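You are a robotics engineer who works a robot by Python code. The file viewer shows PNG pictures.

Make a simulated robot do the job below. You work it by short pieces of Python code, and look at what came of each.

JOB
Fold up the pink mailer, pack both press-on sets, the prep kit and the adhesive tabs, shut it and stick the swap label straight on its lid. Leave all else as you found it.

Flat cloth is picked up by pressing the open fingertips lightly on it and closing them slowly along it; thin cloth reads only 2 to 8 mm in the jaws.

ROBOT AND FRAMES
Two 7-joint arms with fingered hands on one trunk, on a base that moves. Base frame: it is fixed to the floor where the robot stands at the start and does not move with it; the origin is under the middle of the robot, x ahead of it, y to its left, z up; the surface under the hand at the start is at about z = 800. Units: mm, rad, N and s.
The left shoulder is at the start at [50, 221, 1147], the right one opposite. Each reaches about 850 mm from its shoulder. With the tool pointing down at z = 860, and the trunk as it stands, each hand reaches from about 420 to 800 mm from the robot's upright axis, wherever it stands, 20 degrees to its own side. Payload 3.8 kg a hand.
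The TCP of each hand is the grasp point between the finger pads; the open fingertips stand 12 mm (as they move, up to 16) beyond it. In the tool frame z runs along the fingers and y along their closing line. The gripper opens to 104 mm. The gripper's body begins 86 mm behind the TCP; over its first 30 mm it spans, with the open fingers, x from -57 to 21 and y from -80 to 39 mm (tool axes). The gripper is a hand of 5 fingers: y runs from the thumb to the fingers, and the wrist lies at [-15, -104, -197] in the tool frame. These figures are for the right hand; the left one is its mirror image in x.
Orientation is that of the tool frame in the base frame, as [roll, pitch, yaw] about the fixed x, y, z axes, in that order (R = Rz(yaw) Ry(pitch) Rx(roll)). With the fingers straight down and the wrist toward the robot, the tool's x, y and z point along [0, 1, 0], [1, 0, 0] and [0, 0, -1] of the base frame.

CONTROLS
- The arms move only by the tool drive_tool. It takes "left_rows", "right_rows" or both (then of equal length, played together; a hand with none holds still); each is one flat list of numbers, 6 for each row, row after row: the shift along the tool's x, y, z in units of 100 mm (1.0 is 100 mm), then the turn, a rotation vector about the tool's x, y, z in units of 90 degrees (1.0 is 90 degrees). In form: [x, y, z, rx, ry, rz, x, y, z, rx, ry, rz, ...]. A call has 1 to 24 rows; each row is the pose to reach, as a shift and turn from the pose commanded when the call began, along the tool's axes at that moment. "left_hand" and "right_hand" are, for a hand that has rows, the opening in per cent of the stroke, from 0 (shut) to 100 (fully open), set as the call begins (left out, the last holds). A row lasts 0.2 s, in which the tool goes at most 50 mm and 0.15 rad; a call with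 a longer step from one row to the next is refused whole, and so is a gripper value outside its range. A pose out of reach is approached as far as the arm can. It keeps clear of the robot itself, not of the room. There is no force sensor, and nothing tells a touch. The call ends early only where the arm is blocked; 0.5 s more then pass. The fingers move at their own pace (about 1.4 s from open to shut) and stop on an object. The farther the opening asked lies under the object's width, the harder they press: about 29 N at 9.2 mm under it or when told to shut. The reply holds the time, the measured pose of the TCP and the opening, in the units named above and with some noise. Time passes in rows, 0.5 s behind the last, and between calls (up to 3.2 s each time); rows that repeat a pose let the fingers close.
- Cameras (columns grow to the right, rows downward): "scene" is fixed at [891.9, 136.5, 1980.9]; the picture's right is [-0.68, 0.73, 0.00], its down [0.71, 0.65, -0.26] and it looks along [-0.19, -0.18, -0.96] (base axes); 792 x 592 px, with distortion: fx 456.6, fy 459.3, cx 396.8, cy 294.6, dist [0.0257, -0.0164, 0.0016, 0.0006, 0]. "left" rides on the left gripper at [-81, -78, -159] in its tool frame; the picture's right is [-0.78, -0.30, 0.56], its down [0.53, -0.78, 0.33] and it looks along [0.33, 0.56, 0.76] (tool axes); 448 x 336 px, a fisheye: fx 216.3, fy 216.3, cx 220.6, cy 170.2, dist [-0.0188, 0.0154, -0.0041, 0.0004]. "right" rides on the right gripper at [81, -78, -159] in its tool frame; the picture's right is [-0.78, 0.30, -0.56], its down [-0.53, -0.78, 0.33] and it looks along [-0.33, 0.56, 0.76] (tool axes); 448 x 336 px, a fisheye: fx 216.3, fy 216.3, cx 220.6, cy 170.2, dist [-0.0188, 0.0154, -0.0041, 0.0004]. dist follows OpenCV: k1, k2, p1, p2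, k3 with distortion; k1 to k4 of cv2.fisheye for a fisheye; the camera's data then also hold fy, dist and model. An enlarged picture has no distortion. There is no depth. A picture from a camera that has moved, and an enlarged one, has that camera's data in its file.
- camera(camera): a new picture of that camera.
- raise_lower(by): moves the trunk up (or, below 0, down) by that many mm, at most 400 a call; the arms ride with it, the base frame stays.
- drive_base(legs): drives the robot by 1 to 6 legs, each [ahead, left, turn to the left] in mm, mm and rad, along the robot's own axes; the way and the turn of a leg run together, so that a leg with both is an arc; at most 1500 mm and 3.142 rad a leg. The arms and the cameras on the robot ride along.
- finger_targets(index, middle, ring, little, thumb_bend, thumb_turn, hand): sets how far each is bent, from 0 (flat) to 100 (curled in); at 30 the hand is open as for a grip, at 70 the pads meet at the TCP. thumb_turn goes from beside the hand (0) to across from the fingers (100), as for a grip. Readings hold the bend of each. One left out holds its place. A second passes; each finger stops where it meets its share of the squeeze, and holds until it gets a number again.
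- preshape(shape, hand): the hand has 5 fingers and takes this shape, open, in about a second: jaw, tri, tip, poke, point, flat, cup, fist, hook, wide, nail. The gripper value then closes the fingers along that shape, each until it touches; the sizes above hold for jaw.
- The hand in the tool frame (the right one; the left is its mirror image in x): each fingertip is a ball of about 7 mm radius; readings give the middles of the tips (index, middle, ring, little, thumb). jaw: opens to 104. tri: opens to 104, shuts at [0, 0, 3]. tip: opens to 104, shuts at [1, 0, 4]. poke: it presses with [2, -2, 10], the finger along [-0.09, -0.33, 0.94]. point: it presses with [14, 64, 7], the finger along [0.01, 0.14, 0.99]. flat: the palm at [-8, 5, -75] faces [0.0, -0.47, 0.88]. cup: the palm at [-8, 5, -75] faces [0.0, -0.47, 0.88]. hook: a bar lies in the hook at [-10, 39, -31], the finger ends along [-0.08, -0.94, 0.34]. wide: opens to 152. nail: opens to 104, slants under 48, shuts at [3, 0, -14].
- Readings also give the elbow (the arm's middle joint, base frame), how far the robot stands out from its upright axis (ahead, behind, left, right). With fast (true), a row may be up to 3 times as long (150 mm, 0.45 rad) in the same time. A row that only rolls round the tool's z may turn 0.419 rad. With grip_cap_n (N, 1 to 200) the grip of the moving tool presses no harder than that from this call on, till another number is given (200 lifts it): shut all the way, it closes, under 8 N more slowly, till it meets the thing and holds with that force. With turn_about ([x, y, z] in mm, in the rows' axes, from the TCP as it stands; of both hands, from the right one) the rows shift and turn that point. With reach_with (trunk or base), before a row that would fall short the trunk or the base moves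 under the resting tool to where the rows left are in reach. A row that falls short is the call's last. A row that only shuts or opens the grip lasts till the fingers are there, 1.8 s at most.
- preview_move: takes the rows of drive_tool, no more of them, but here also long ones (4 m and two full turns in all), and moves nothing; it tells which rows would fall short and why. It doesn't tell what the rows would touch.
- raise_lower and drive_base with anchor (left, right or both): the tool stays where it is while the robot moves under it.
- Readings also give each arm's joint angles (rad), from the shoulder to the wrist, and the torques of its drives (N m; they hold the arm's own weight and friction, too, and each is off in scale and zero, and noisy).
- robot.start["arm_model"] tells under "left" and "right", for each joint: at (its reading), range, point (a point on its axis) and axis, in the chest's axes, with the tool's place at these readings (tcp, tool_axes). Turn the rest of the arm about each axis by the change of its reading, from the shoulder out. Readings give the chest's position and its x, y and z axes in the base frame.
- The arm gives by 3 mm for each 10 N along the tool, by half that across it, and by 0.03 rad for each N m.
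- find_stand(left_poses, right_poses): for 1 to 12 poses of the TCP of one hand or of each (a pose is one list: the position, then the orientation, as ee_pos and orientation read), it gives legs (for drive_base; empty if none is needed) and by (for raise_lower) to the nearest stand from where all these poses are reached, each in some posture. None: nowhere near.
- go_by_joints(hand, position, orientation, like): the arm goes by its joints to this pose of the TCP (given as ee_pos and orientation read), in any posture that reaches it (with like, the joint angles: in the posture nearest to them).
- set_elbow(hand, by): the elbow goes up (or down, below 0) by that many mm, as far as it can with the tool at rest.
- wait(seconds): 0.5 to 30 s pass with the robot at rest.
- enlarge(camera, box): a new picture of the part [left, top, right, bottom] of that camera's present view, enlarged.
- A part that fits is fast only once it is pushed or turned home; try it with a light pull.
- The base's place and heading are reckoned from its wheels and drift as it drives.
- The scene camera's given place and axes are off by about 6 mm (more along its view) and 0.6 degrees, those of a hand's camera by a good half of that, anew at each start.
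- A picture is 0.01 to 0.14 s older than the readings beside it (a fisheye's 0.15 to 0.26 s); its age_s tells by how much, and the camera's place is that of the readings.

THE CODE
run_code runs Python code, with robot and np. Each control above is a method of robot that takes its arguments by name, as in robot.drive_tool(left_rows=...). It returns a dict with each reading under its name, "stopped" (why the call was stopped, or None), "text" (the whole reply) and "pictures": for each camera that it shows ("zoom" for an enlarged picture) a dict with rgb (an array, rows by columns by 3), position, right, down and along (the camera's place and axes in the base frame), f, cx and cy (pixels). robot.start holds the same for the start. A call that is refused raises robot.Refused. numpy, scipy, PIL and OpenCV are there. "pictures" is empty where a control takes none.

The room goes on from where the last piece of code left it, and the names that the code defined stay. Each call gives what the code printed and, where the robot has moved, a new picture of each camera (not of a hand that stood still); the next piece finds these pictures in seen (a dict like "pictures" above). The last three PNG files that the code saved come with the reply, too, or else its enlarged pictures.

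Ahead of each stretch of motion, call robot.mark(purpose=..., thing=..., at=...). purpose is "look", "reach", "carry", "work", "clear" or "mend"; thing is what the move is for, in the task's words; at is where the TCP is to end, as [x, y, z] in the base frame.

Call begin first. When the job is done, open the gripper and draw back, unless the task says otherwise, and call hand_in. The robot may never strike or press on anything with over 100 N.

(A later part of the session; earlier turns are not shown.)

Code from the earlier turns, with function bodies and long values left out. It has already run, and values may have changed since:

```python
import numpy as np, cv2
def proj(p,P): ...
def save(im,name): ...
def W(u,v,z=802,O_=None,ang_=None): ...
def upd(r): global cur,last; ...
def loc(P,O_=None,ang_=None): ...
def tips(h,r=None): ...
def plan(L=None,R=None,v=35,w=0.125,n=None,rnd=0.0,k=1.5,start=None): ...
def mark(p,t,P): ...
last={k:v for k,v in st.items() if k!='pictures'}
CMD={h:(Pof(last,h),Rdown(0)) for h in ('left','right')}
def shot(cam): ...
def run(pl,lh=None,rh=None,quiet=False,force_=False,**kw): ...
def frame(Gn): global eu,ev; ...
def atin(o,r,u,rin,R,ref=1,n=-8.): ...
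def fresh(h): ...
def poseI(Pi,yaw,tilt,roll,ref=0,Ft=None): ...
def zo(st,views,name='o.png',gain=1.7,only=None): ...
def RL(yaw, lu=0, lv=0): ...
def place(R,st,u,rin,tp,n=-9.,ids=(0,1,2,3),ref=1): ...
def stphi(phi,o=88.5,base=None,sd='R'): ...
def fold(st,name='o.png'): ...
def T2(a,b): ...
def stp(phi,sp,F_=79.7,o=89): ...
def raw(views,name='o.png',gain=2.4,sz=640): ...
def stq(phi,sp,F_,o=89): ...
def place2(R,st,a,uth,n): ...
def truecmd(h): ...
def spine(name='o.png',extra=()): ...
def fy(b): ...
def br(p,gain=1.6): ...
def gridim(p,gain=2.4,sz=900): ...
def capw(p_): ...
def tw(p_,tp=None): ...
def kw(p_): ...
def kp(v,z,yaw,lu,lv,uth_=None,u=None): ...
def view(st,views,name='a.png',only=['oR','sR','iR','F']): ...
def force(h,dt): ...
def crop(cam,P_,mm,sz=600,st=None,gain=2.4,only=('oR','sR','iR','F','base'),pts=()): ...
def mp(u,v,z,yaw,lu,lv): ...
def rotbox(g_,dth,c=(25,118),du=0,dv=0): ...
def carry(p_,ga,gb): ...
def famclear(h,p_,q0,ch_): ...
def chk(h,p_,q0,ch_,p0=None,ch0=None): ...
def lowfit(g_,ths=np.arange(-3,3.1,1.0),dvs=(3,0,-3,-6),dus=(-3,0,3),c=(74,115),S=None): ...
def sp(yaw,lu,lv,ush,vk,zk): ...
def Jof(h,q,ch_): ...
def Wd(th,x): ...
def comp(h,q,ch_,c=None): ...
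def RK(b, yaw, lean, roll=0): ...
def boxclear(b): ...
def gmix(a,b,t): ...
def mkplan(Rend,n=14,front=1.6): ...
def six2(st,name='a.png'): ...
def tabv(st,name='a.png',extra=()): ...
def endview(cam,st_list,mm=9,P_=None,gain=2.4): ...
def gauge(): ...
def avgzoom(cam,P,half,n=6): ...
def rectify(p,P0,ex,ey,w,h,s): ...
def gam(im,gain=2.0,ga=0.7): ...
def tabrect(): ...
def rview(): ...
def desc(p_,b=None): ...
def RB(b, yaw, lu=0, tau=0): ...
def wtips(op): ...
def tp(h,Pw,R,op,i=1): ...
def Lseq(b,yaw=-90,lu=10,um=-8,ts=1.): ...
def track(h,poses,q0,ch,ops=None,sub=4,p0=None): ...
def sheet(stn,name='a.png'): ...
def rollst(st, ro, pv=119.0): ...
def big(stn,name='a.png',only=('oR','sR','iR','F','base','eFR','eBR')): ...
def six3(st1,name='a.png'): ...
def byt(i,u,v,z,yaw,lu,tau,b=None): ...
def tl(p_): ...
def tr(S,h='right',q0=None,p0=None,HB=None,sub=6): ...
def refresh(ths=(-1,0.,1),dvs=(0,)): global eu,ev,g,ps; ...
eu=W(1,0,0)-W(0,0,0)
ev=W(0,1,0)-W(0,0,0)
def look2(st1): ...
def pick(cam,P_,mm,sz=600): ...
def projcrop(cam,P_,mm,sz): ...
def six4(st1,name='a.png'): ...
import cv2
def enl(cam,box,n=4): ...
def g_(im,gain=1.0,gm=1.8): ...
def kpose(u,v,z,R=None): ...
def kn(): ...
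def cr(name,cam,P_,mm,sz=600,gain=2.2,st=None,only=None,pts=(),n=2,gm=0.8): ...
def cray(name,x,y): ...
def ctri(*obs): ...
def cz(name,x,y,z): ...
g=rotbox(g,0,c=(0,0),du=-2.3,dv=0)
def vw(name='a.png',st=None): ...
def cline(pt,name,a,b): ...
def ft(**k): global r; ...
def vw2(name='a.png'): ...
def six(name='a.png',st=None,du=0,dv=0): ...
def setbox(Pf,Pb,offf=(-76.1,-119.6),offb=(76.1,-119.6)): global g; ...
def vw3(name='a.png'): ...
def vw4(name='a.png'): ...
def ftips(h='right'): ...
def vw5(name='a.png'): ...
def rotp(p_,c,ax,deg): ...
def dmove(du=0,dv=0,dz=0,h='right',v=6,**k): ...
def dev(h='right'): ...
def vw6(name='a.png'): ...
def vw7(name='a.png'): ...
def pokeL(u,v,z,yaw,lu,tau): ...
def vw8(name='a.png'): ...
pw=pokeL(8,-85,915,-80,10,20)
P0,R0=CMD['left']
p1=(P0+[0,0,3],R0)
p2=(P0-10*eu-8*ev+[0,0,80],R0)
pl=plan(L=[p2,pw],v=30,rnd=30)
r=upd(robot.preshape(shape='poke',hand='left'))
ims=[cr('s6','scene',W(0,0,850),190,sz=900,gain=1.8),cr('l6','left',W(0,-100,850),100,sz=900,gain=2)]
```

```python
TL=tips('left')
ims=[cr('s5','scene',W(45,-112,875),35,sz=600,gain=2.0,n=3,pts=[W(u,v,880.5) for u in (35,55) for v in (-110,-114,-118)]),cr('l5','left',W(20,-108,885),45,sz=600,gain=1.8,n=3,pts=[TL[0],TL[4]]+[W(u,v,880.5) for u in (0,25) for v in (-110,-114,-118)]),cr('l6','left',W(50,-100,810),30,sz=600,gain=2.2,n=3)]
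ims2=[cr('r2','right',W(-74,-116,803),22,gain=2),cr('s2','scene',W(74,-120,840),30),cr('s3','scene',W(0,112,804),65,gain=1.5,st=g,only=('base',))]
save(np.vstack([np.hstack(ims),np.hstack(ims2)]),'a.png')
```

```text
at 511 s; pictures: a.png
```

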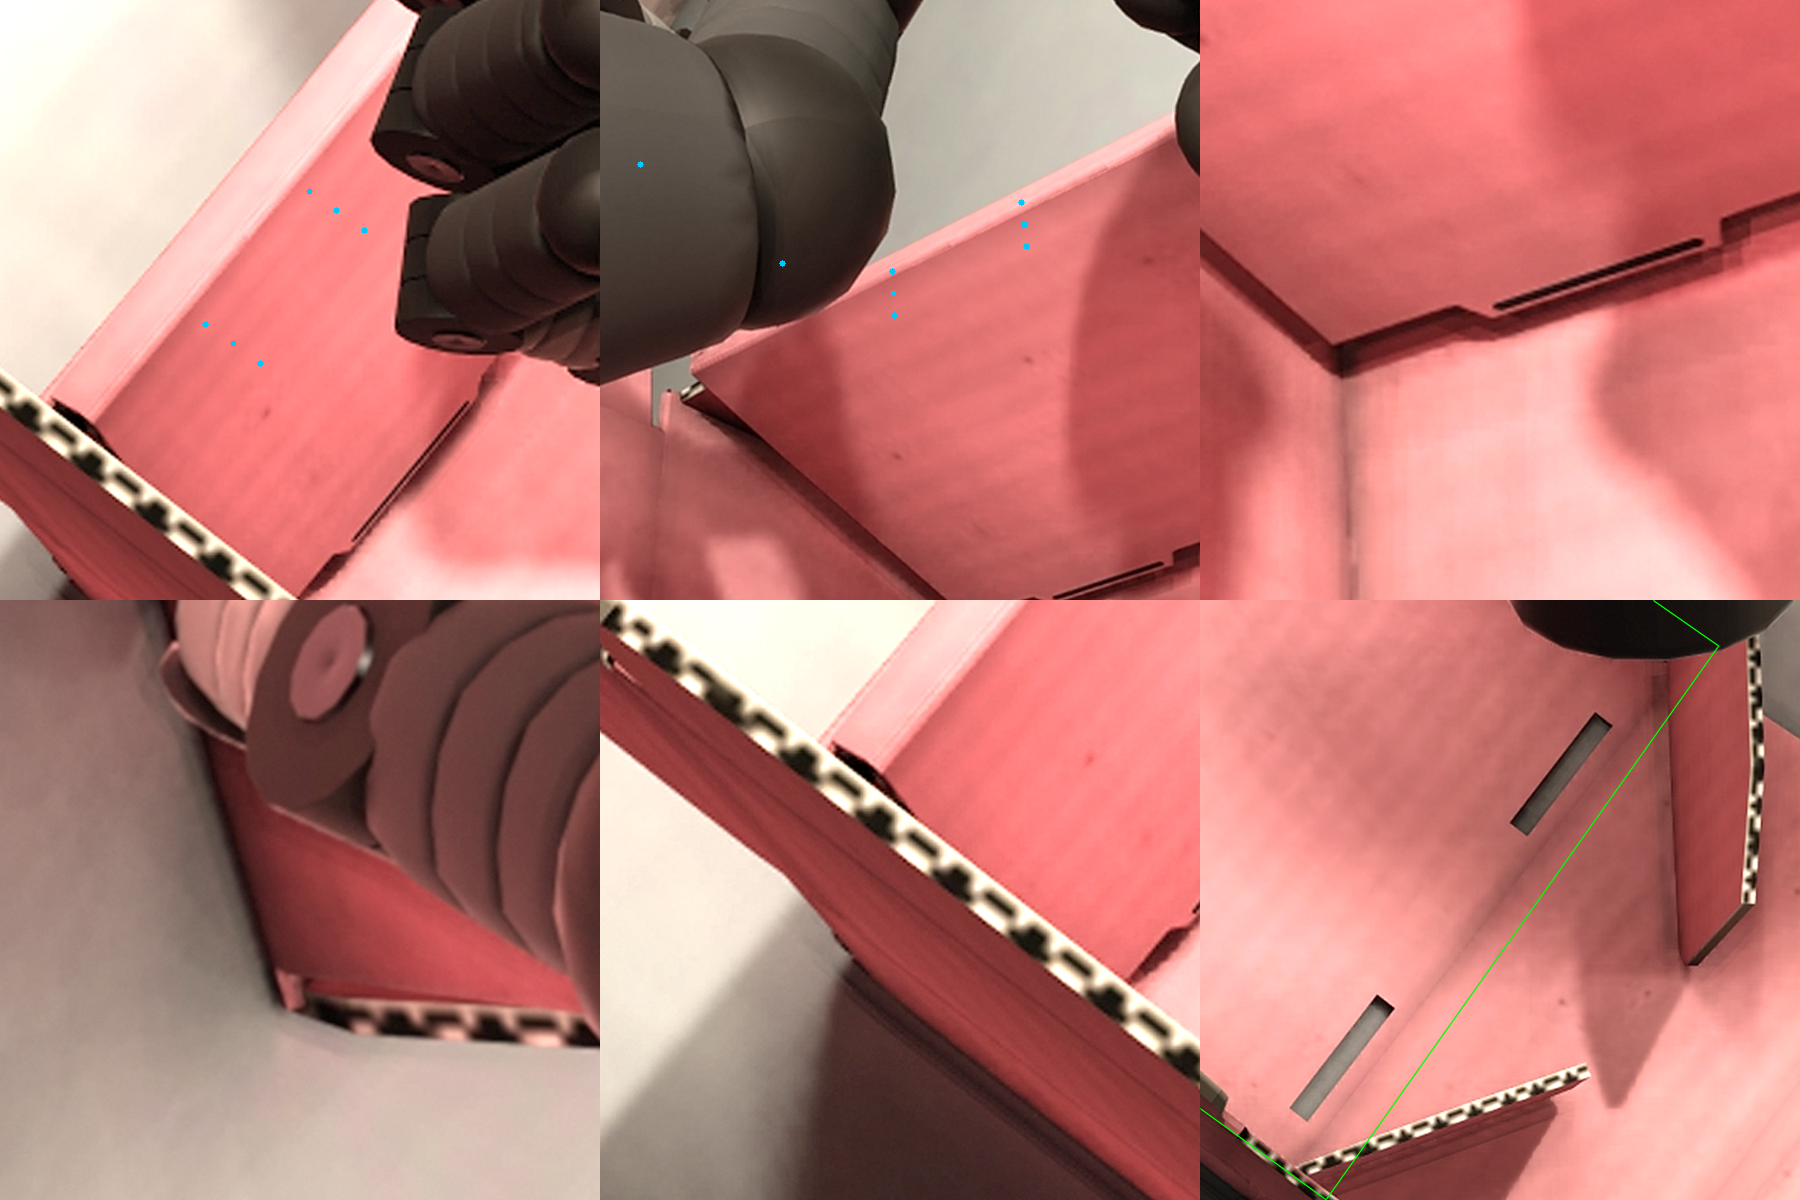

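```python
print(ftips('left').round(1))
A=[cz('s3',403,120,804),cz('s3',320,229,804),cz('s3',186,402,804),cz('s3',99,514,804)]
print([loc(a).round(1).tolist() for a in A])
print('slot width',loc(cz('s3',177,395,804)).round(1),loc(cz('s3',194,408,804)).round(1),' crease',loc(cz('s3',235,385,804)).round(1),loc(cz('s3',345,230,804)).round(1))
print('front right',loc(cz('r2',292,410,802)).round(1))
print('peak scene',loc(cz('s5',100,395,880.5)).round(1),loc(cz('s5',375,65,880.5)).round(1))
print('peak left',loc(cz('l5',265,280,880.5)).round(1),loc(cz('l5',560,130,880.5)).round(1))
print('back corner tri',[ (loc(x).round(1),e) for x,e in [ctri(('s5',88,415),('l5',93,368))]])
print('panel corner left cam',loc(cz('l6',137,345,809)).round(1),'B crease',loc(cz('l6',147,420,804)).round(1),loc(cz('l6',152,590,804)).round(1))
```

```text
[[ -1.8   3.4   3.5]
 [  9.3  -3.5 -42.2]
 [ 25.   -7.  -53.5]
 [ 38.2  -7.5 -56.4]
 [-11.2  -0.1 -37.9]]
[[-45.7, 107.7, 804.0], [-15.2, 106.7, 804.0], [32.6, 104.9, 804.0], [63.3, 103.7, 804.0]]
slot width [ 32.5 102.5 804. ] [ 32.7 107.  804. ]  crease [ 23.4 111.2 804. ] [-18.3 111.2 804. ]
front right [ -77.1 -122.8  802. ]
peak scene [  69.1 -122.7  880.5] [  18.2 -121.1  880.5]
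peak left [  30.7 -119.2  880.5] [ -24.  -117.8  880.5]
back corner tri [(array([  71.7, -122.4,  878.7]), [0.4, 0.4])]
panel corner left cam [  69.9 -102.1  809. ] B crease [ 73.2 -97.4 804. ] [ 73.9 -81.7 804. ]
at 511 s; pictures: scene
```

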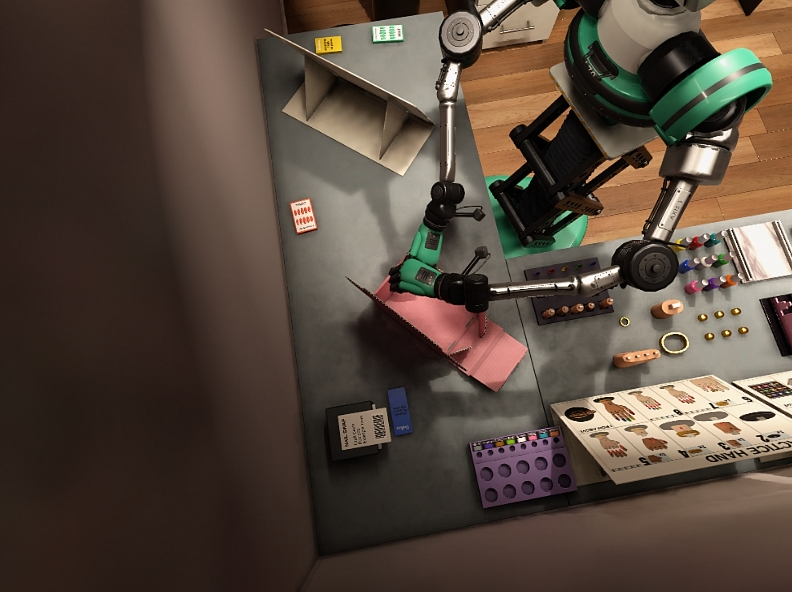

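```python
def setslots(A):
    global g
    A=np.array(A)[:,:2]; c=A.mean(0); d=A[3]+A[2]-A[1]-A[0]; th=np.arctan2(d[1],d[0]); b=np.array([-np.sin(th),np.cos(th)])
    c=c-112*b; print('dth %.2f'%(np.degrees(th)-g['th']),'centre moved',loc(np.r_[c,0]).round(1)[:2]); g=dict(g,x=c[0],y=c[1],th=np.degrees(th)); frame(g)
setslots(A)
print('front right',loc(cz('r2',292,410,802)).round(1))
print('peak scene',loc(cz('s5',100,395,880.5)).round(1),loc(cz('s5',375,65,880.5)).round(1))
print('peak left',loc(cz('l5',265,280,880.5)).round(1),loc(cz('l5',560,130,880.5)).round(1))
print('back corner tri',[ (loc(x).round(1),e) for x,e in [ctri(('s5',88,415),('l5',93,368))]])
p=shot('left'); im=cv2.resize(gam(p['rgb'],1.6,0.8),(1344,1008),interpolation=cv2.INTER_CUBIC)
for i,t in enumerate(tips('left')):
    uv=(proj(p,t)[0]+.5)*3; cv2.circle(im,tuple(uv.round().astype(int).tolist()),4,(0,200,255),-1); cv2.putText(im,str(i),(int(uv[0])+6,int(uv[1])),0,0.6,(0,200,255),2)
save(im,'a.png')
```

```text
dth -2.13 centre moved [ 4.6 -6.2]
front right [ -77.3 -119.6  802. ]
peak scene [  68.8 -114.   880.5] [  17.9 -114.3  880.5]
peak left [  30.2 -112.   880.5] [ -24.4 -112.6  880.5]
back corner tri [(array([  71.4, -113.6,  878.7]), [0.4, 0.4])]
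at 511 s; pictures: a.png
```

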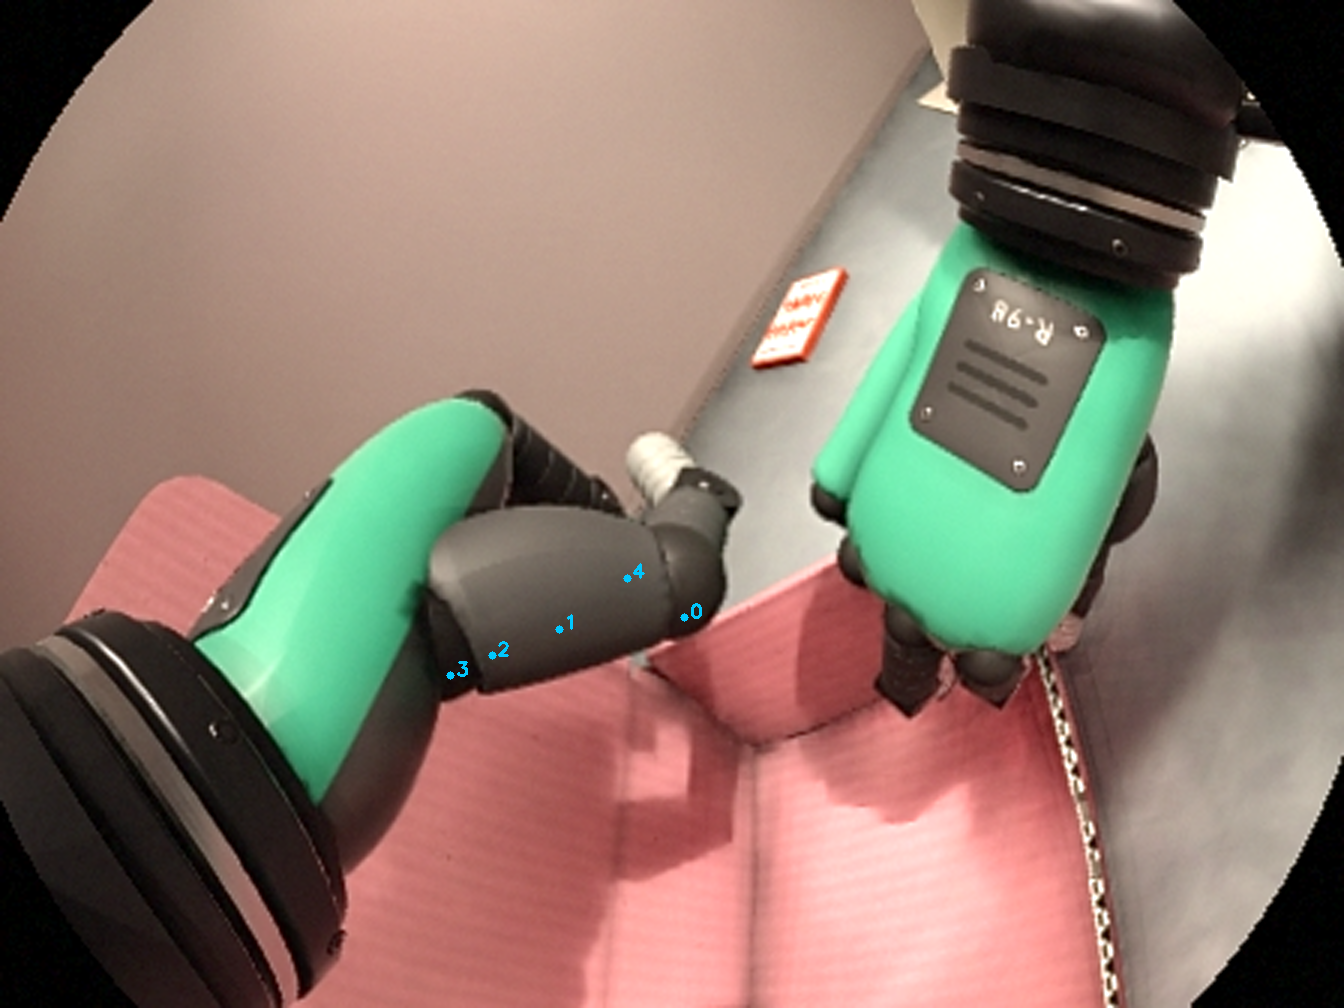

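```python
PK=np.array([-2.2,3.1,3.6])
Rp=CMD['left'][1]
def ltip(u,v,z,R=None):
    R=CMD['left'][1] if R is None else R
    return (W(u,v,z)-R@PK,R)
def lt(): return loc(tips('left')[0]).round(1)
mark('work','pink mailer: press the right wall home',ltip(15,-112.8,882)[0])
run(plan(L=[ltip(15,-112.8,896)],v=14),quiet=True); print(lt(),dev('left'))
run(plan(L=[ltip(15,-112.8,882)],v=6),quiet=True); print(lt(),dev('left'),np.array(last['left_fingertips'])[0])
def vw9(name='a.png'):
    ims=[cr('s5','scene',W(50,-108,860),40,sz=600,gain=2.0,n=3),cr('l5','left',W(20,-108,860),60,sz=600,gain=2.0,n=2,pts=[tips('left')[0]]),cr('r5','right',W(-70,-110,860),50,sz=600,gain=2.0)]
    save(np.hstack(ims),name)
vw9()
```

```text
[  15.2 -108.5  895.9] [ 0.5 -0.2  0.5]
[  15.9 -108.7  883.4] [ 1.1 -0.4  2.1] [-1.6 -1.3  2.7]
at 513 s; pictures: scene, left, a.png
```

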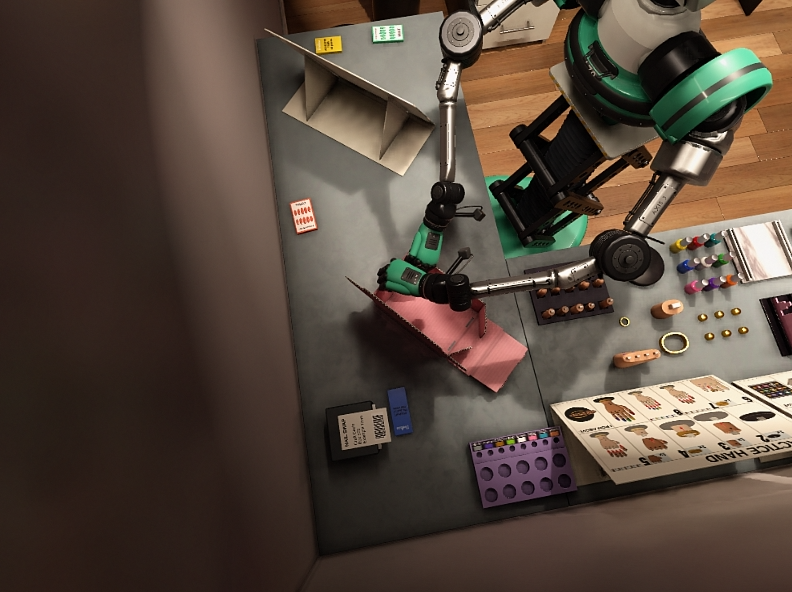

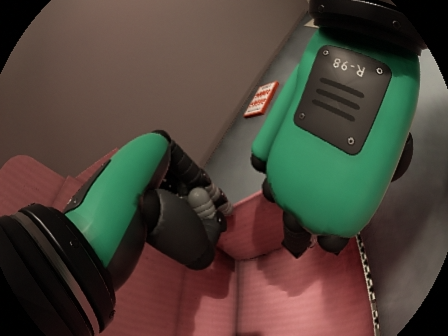

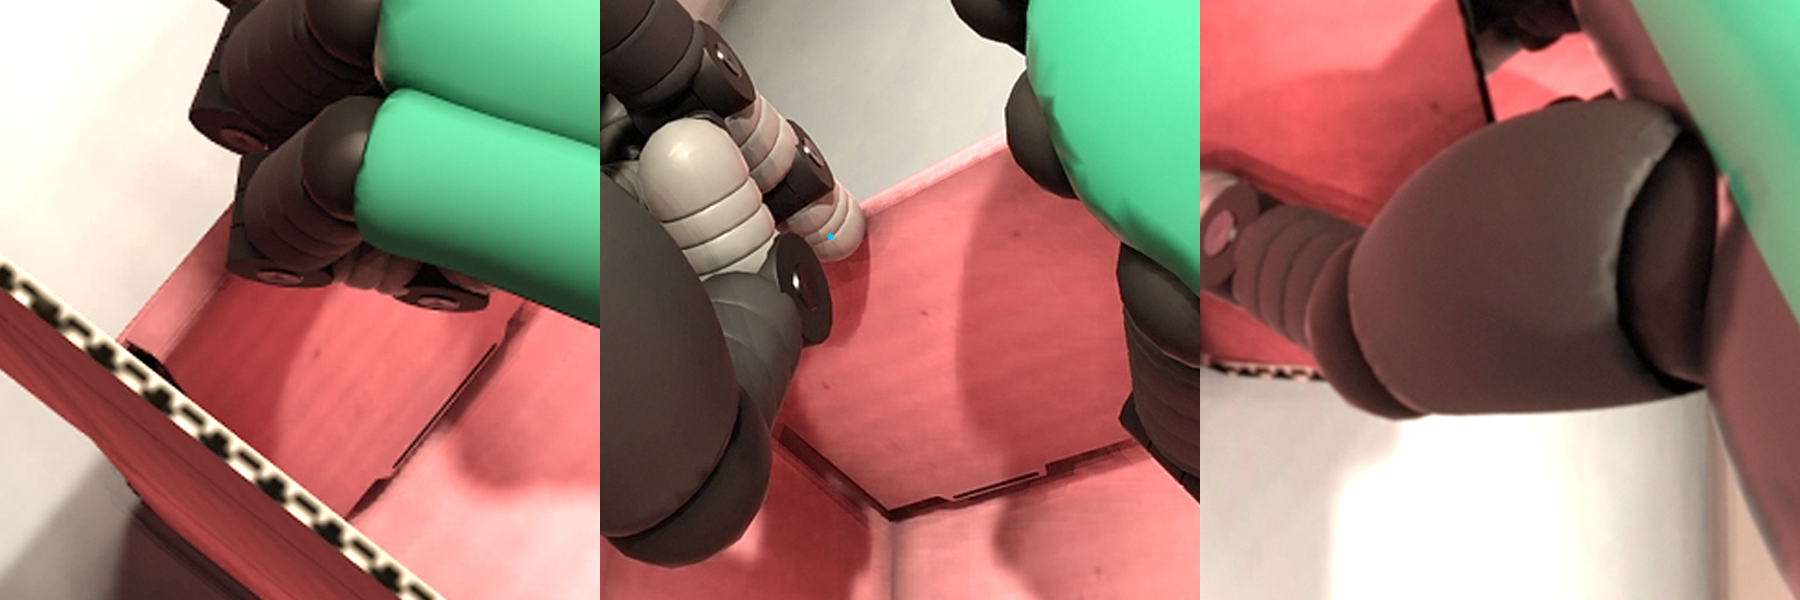

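```python
PK=np.array([-1.7,-1.3,2.8])
run(plan(L=[ltip(15,-109.5,888),ltip(15,-113,888.5),ltip(15,-113,880)],v=5),quiet=True); print(lt(),dev('left'),np.array(last['left_fingertips'])[0])
vw9()
```

```text
[  15.7 -115.5  884.9] [0.5 0.1 4.1] [-2.   1.4  3. ]
at 515 s; pictures: scene, left, a.png
```

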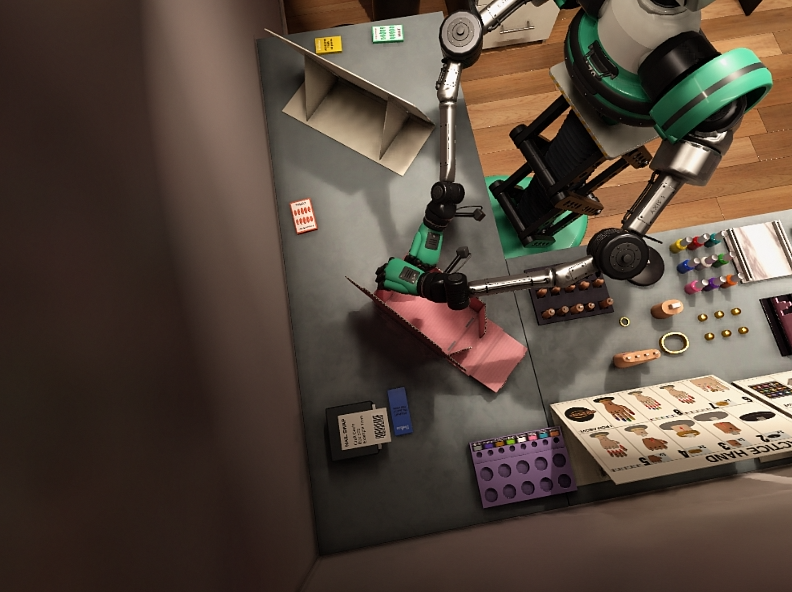

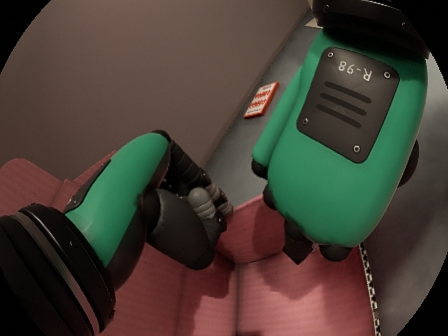

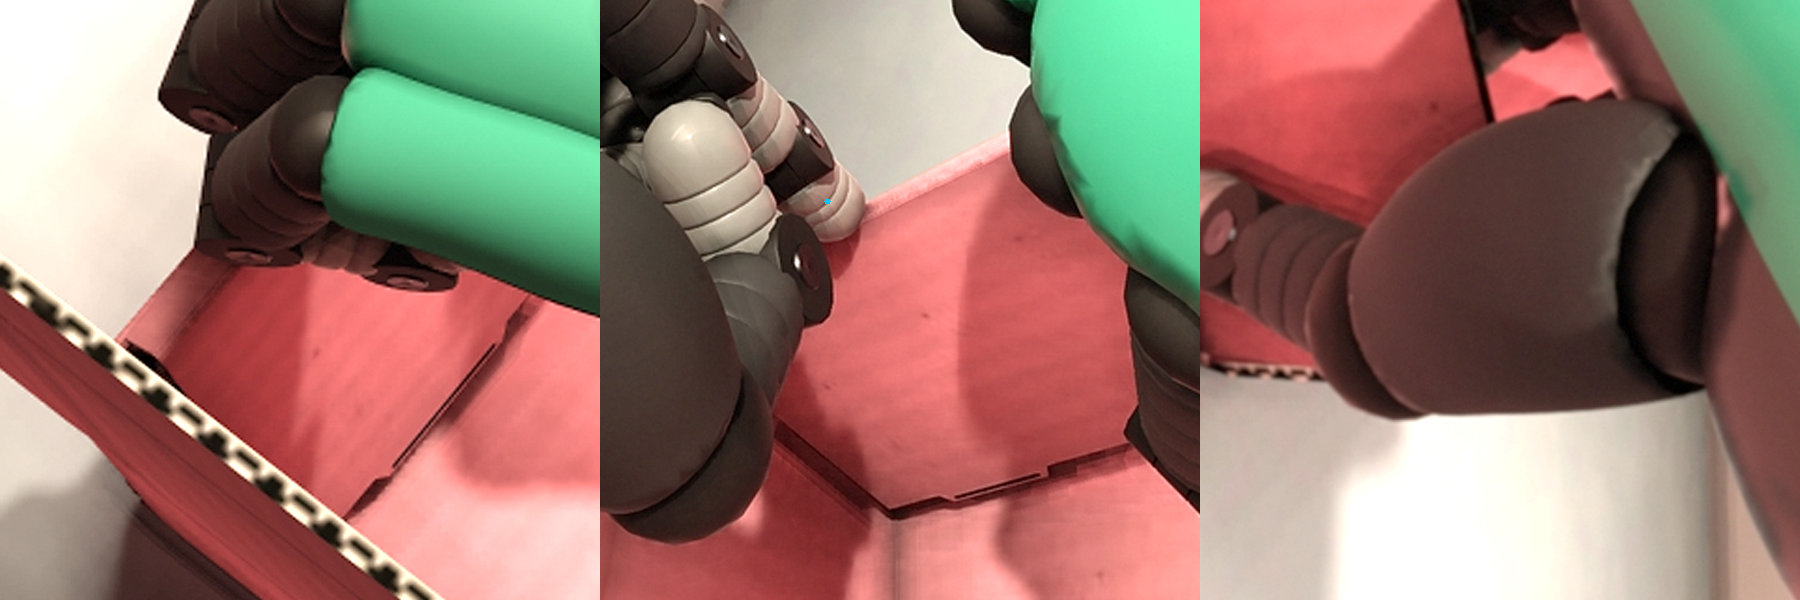

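```python
def vwA():
    return np.hstack([cr('s5','scene',W(68,-114,878),14,sz=450,gain=2.4,n=4),cr('l5','left',W(45,-102,806),22,sz=450,gain=2.2,n=3),cr('s6','scene',W(45,-100,806),22,sz=450,gain=2.2,n=4),cr('s7','scene',W(85,116,878),22,sz=450,gain=2.0,n=2)])
A0=vwA()
dmove(dz=-11,h='left',v=6); print(lt(),dev('left'),np.array(last['left_fingertips'])[0],last['stopped'])
A1=vwA(); save(np.vstack([A0,A1]),'a.png')
```

```text
[  17.  -117.7  880.6] [ 0.5 -1.9 11.6] [-0.8  1.4  4. ] None
at 516 s; pictures: scene, left, a.png
```

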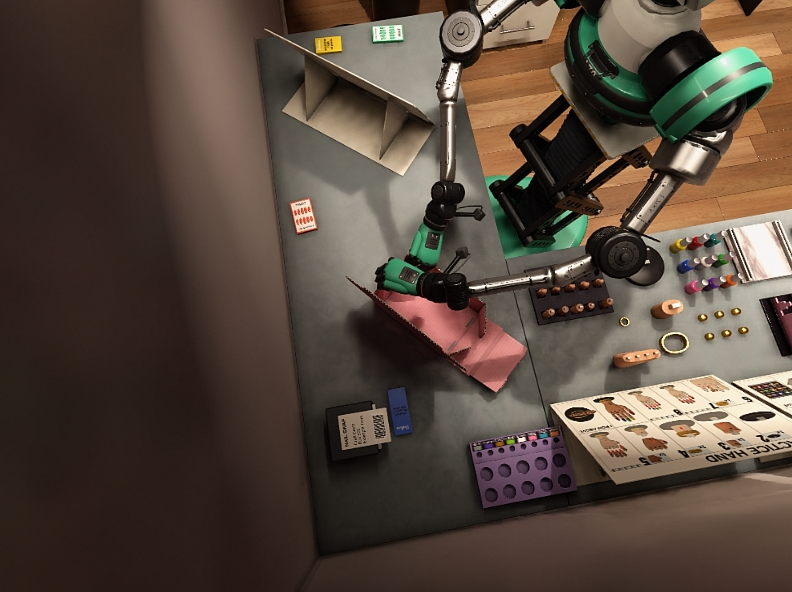

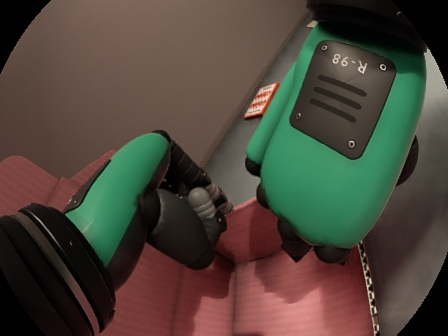

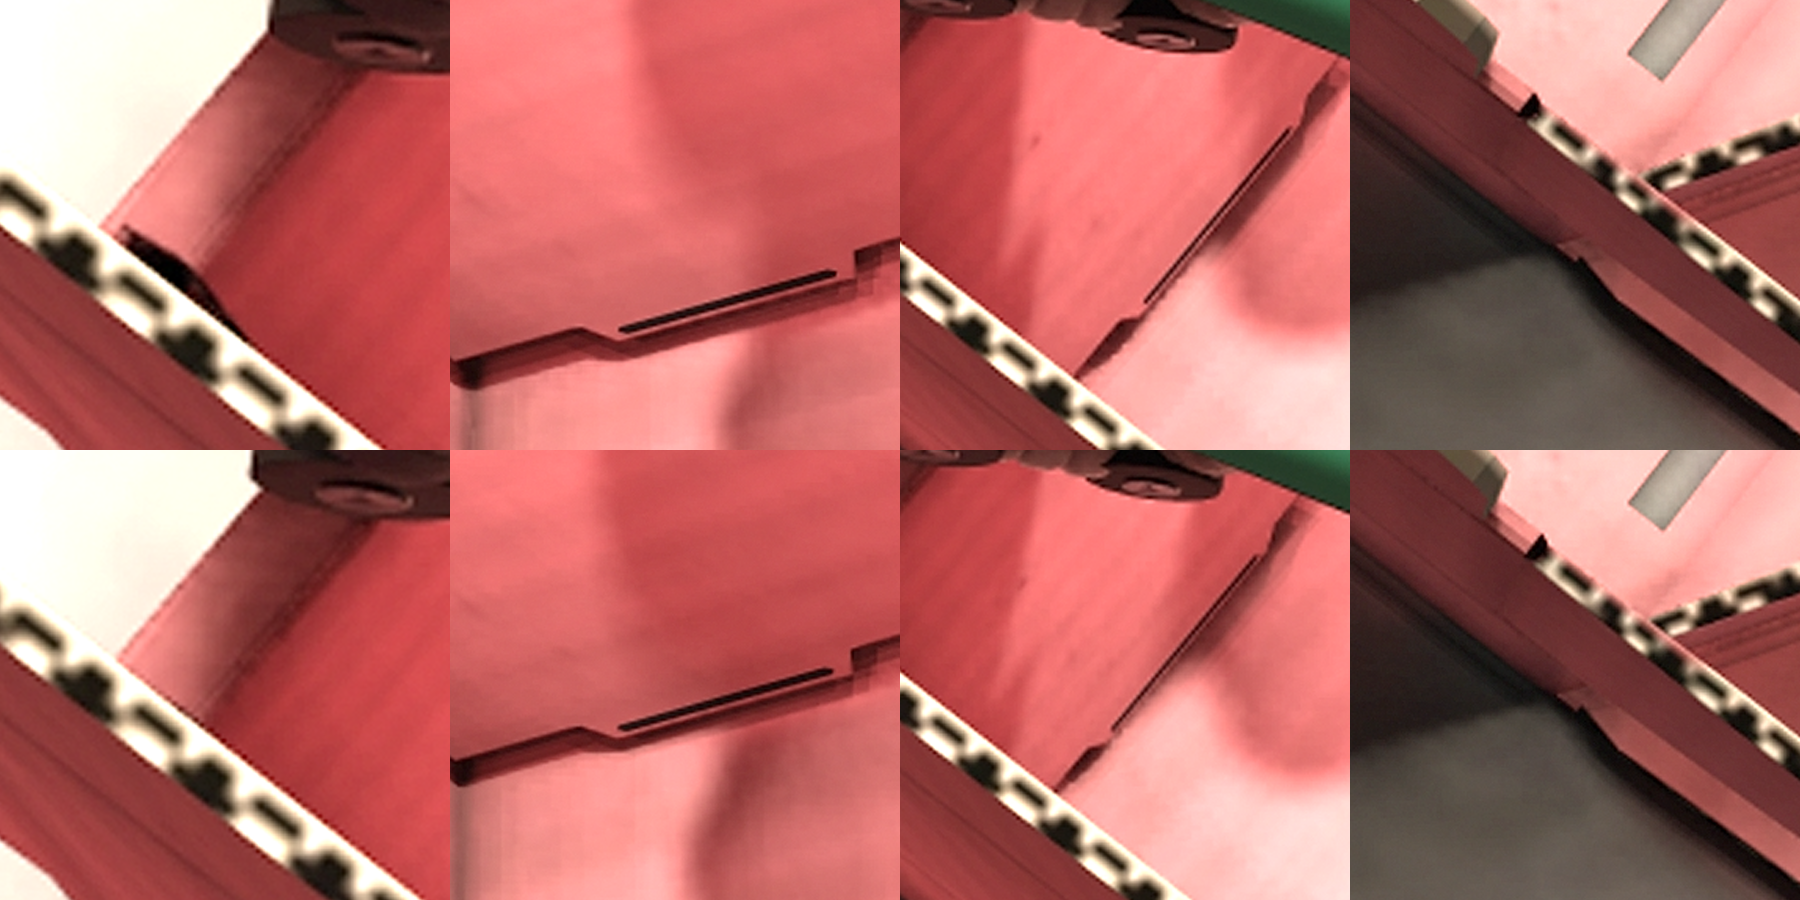

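```python
ft(middle=85); print(np.array(r['right_fingertips'])[[0,1,4]], lt(),dev('left'))
A2=vwA(); save(np.vstack([A1,A2]),'a.png')
```

```text
bend [72.0, 67.0, 100.0, 100.0, 72.0, 95.0] dev [-1.7  1.1  0.9] KN [-56.4 -90.1 872.2] tips [[-74.0, -86.0, 827.0], [-58.0, -94.0, 829.0], [-86.0, -85.0, 820.0]]
[[  3.5   3.   -0.2]
 [-11.   11.    4.2]
 [ 13.2  -6.5   2.3]] [  15.6 -117.   881.5] [ 0.6 -1.9 11.4]
at 517 s; pictures: scene, a.png
```

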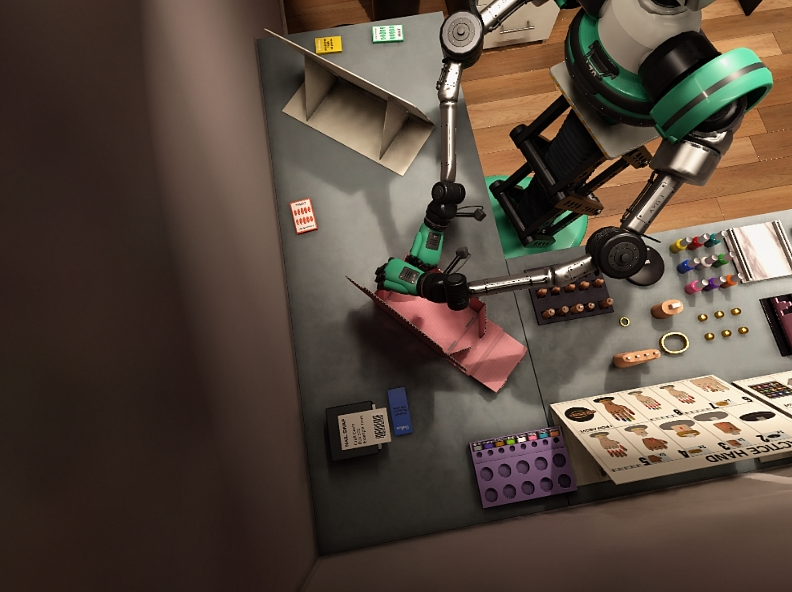

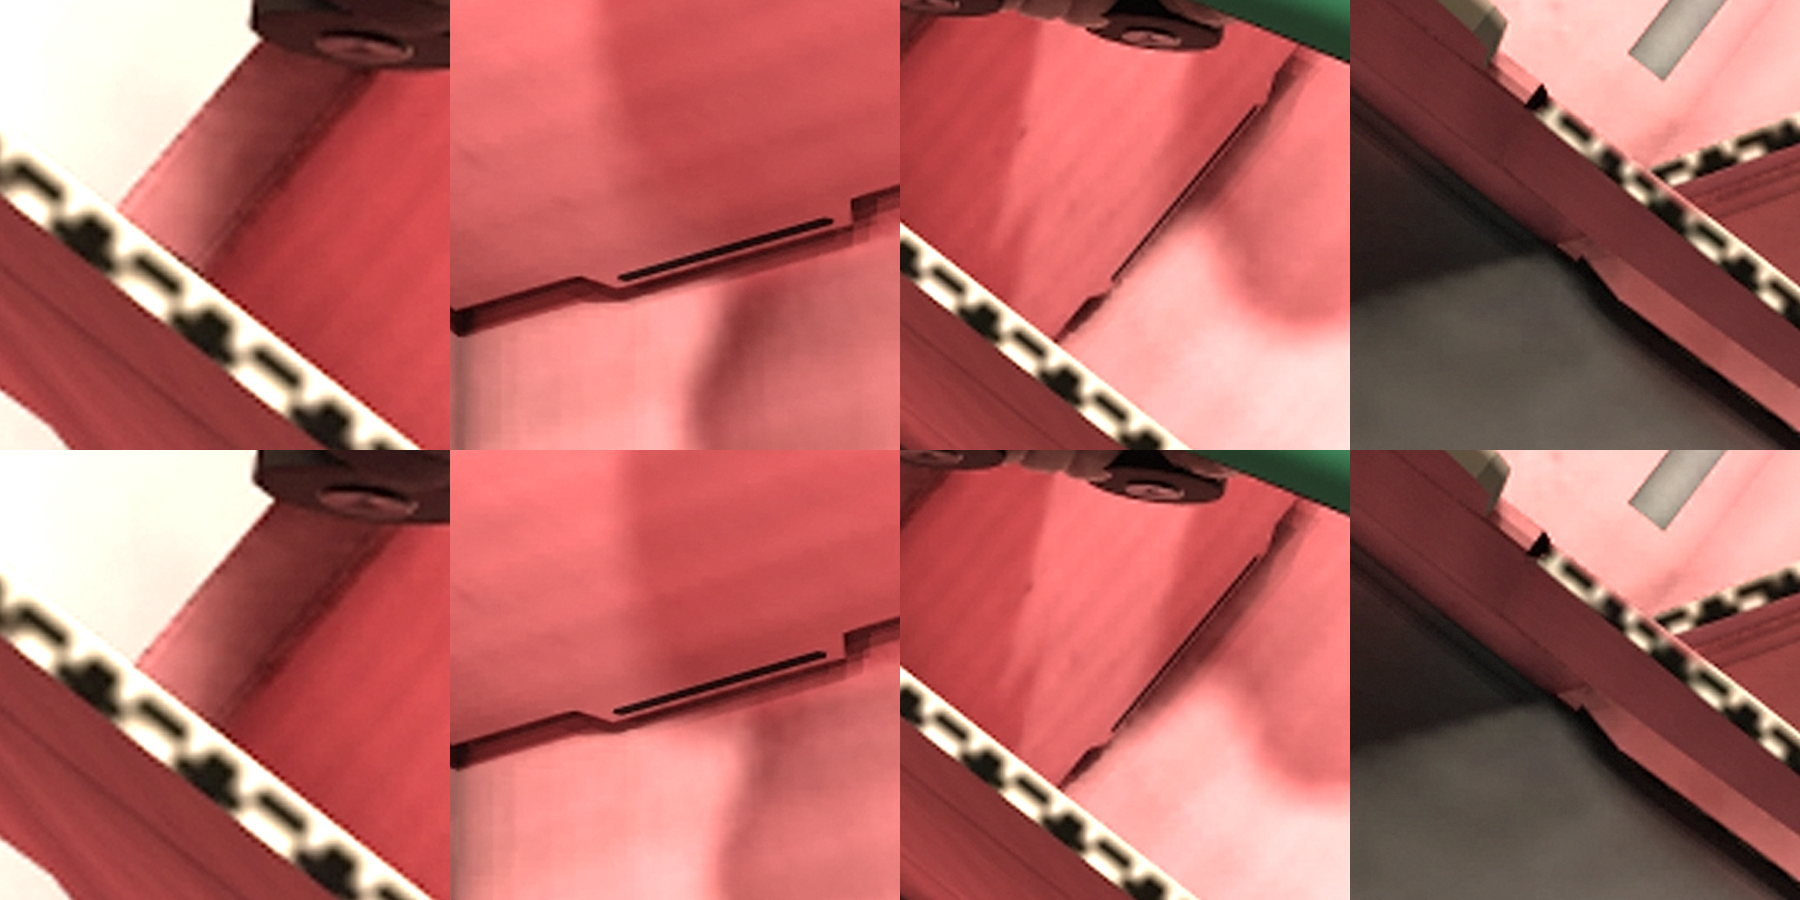

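```python
ft(index=58,thumb_bend=45)
Pr,Rr=CMD['right']; Pl,Rl=CMD['left']
pl=plan(L=[(Pl+[0,0,4],Rl),(Pl+[0,0,8],Rl)],R=[(Pr+4*eu+[0,0,13],Rr),(Pr+6*eu-10*ev+[0,0,15],Rr)],v=7)
run(pl,quiet=True); print('L',lt(),dev('left'),'R',dev(),'KN',kn(),loc(tips('right'))[[0,1,4]].round().tolist())
def vwB():
    return np.hstack([cr('s5','scene',W(68,-114,878),14,sz=450,gain=2.4,n=4),cr('l5','left',W(45,-108,806),22,sz=450,gain=2.2,n=3),cr('s6','scene',W(45,-108,806),22,sz=450,gain=2.2,n=4),cr('l7','left',W(-10,-105,860),80,sz=450,gain=2.0,n=1)])
B0=vwB(); save(B0,'a.png')
```

```text
bend [61.0, 67.0, 100.0, 100.0, 49.0, 90.0] dev [-0.2  0.1  0.4] KN [-55.1 -91.1 871.7] tips [[-56.0, -78.0, 827.0], [-57.0, -95.0, 829.0], [-116.0, -105.0, 816.0]]
L [  16.1 -117.7  881.2] [ 1.2 -2.3  3.6] R [1.3 1.5 0.2] KN [-47.5 -99.8 886.5] [[-48.0, -86.0, 842.0], [-48.0, -103.0, 844.0], [-108.0, -114.0, 831.0]]
at 521 s; pictures: scene, right, a.png
```

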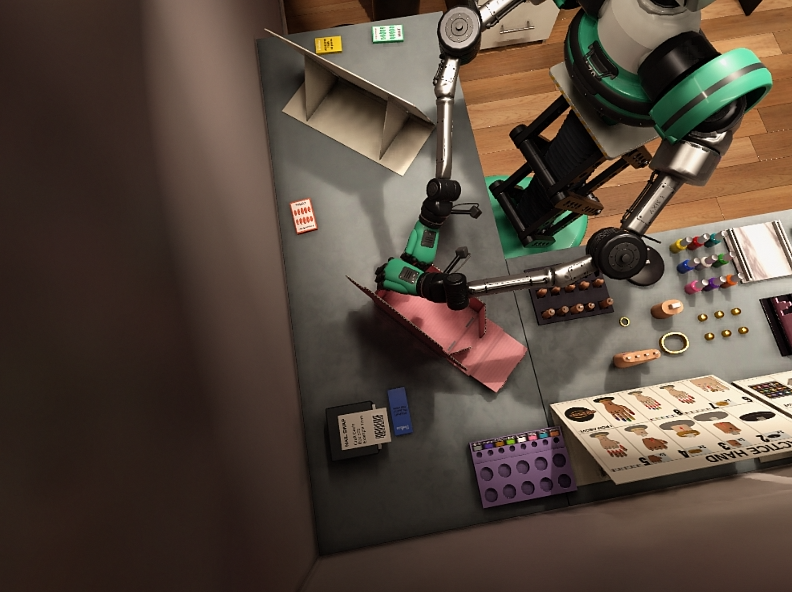

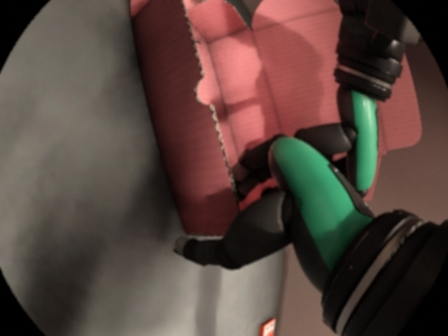

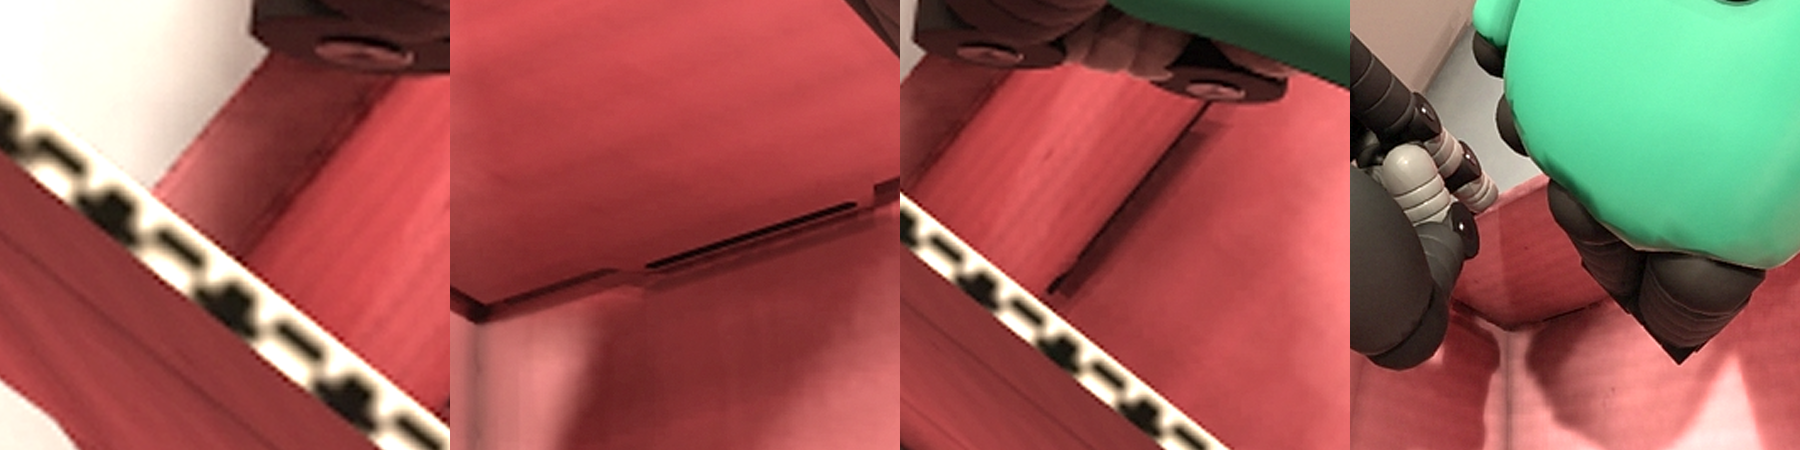

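```python
dmove(dv=-2.5,v=3); print('L',lt(),dev('left'),'R',dev(),loc(tips('right'))[1].round(1))
def vwB():
    return np.hstack([cr('s5','scene',W(60,-114,878),14,sz=450,gain=2.4,n=4),cr('l5','left',W(45,-111,805),20,sz=450,gain=2.6,n=4),cr('s6','scene',W(45,-111,805),20,sz=450,gain=2.6,n=4),cr('l7','left',W(8,-114,880),20,sz=450,gain=2.4,n=2,pts=[tips('left')[0]])])
B1=vwB(); save(B1,'a.png')
```

```text
L [  15.6 -116.4  882. ] [ 1.2 -2.7  5.5] R [ 0.2  3.8 -0.5] [ -49.  -103.8  842.7]
at 521 s; pictures: scene, a.png
```

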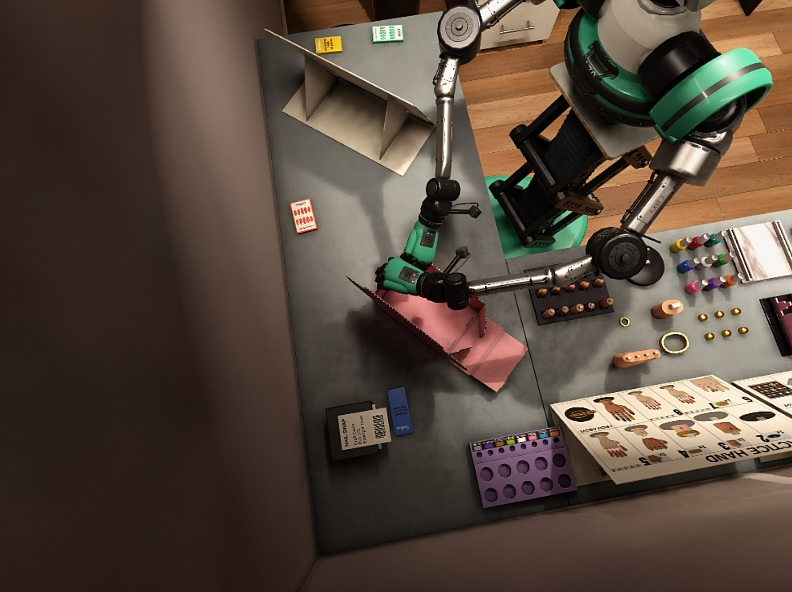

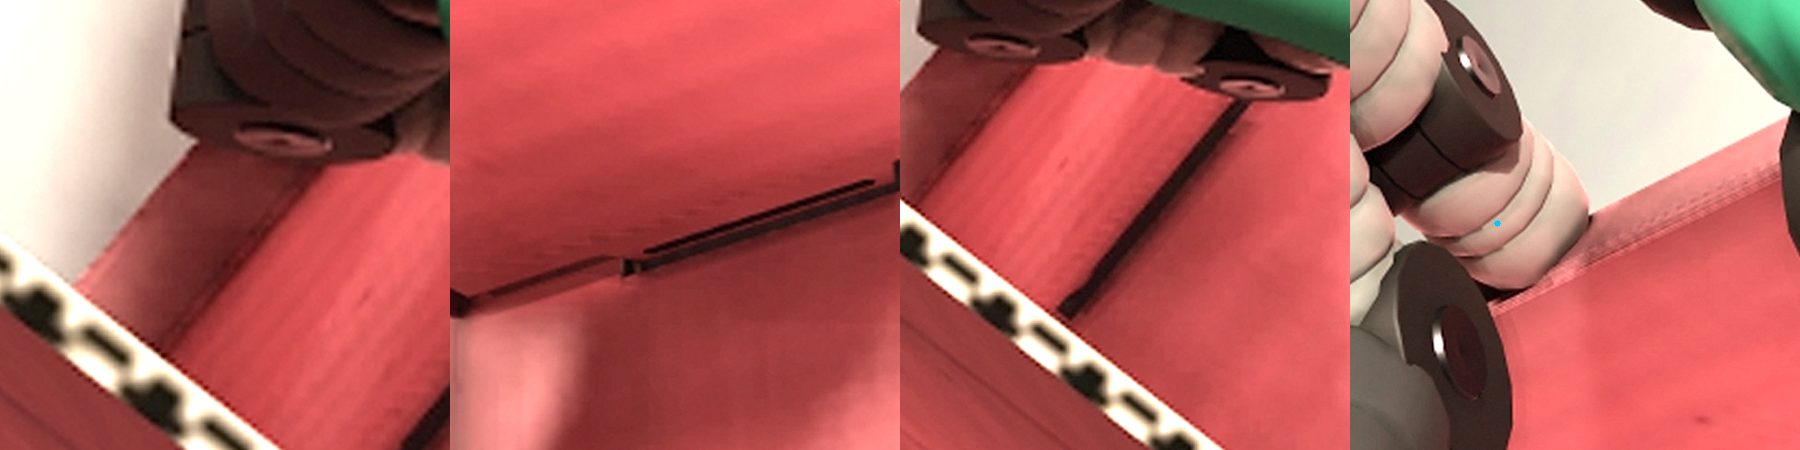

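```python
ft(index=80,thumb_bend=68,thumb_turn=91); print(np.array(r['right_fingertips'])[[0,1,4]])
save(np.hstack([cr('r5','right',W(-70,-100,850),60,sz=600,gain=2.0),cr('l5','left',W(45,-111,805),20,sz=600,gain=2.6,n=2),cr('l8','left',W(-70,-80,850),70,sz=600,gain=2.4,n=1)]),'a.png')
```

```text
bend [76.0, 65.0, 100.0, 100.0, 69.0, 95.0] dev [-0.1  2.4 -1.4] KN [ -48.8 -101.3  884.8] tips [[-74.0, -97.0, 846.0], [-49.0, -104.0, 840.0], [-86.0, -102.0, 831.0]]
[[  5.5  -3.1  -8.3]
 [-10.6  13.    5.9]
 [ 13.9 -15.8   3.7]]
at 522 s; pictures: scene, right, a.png
```

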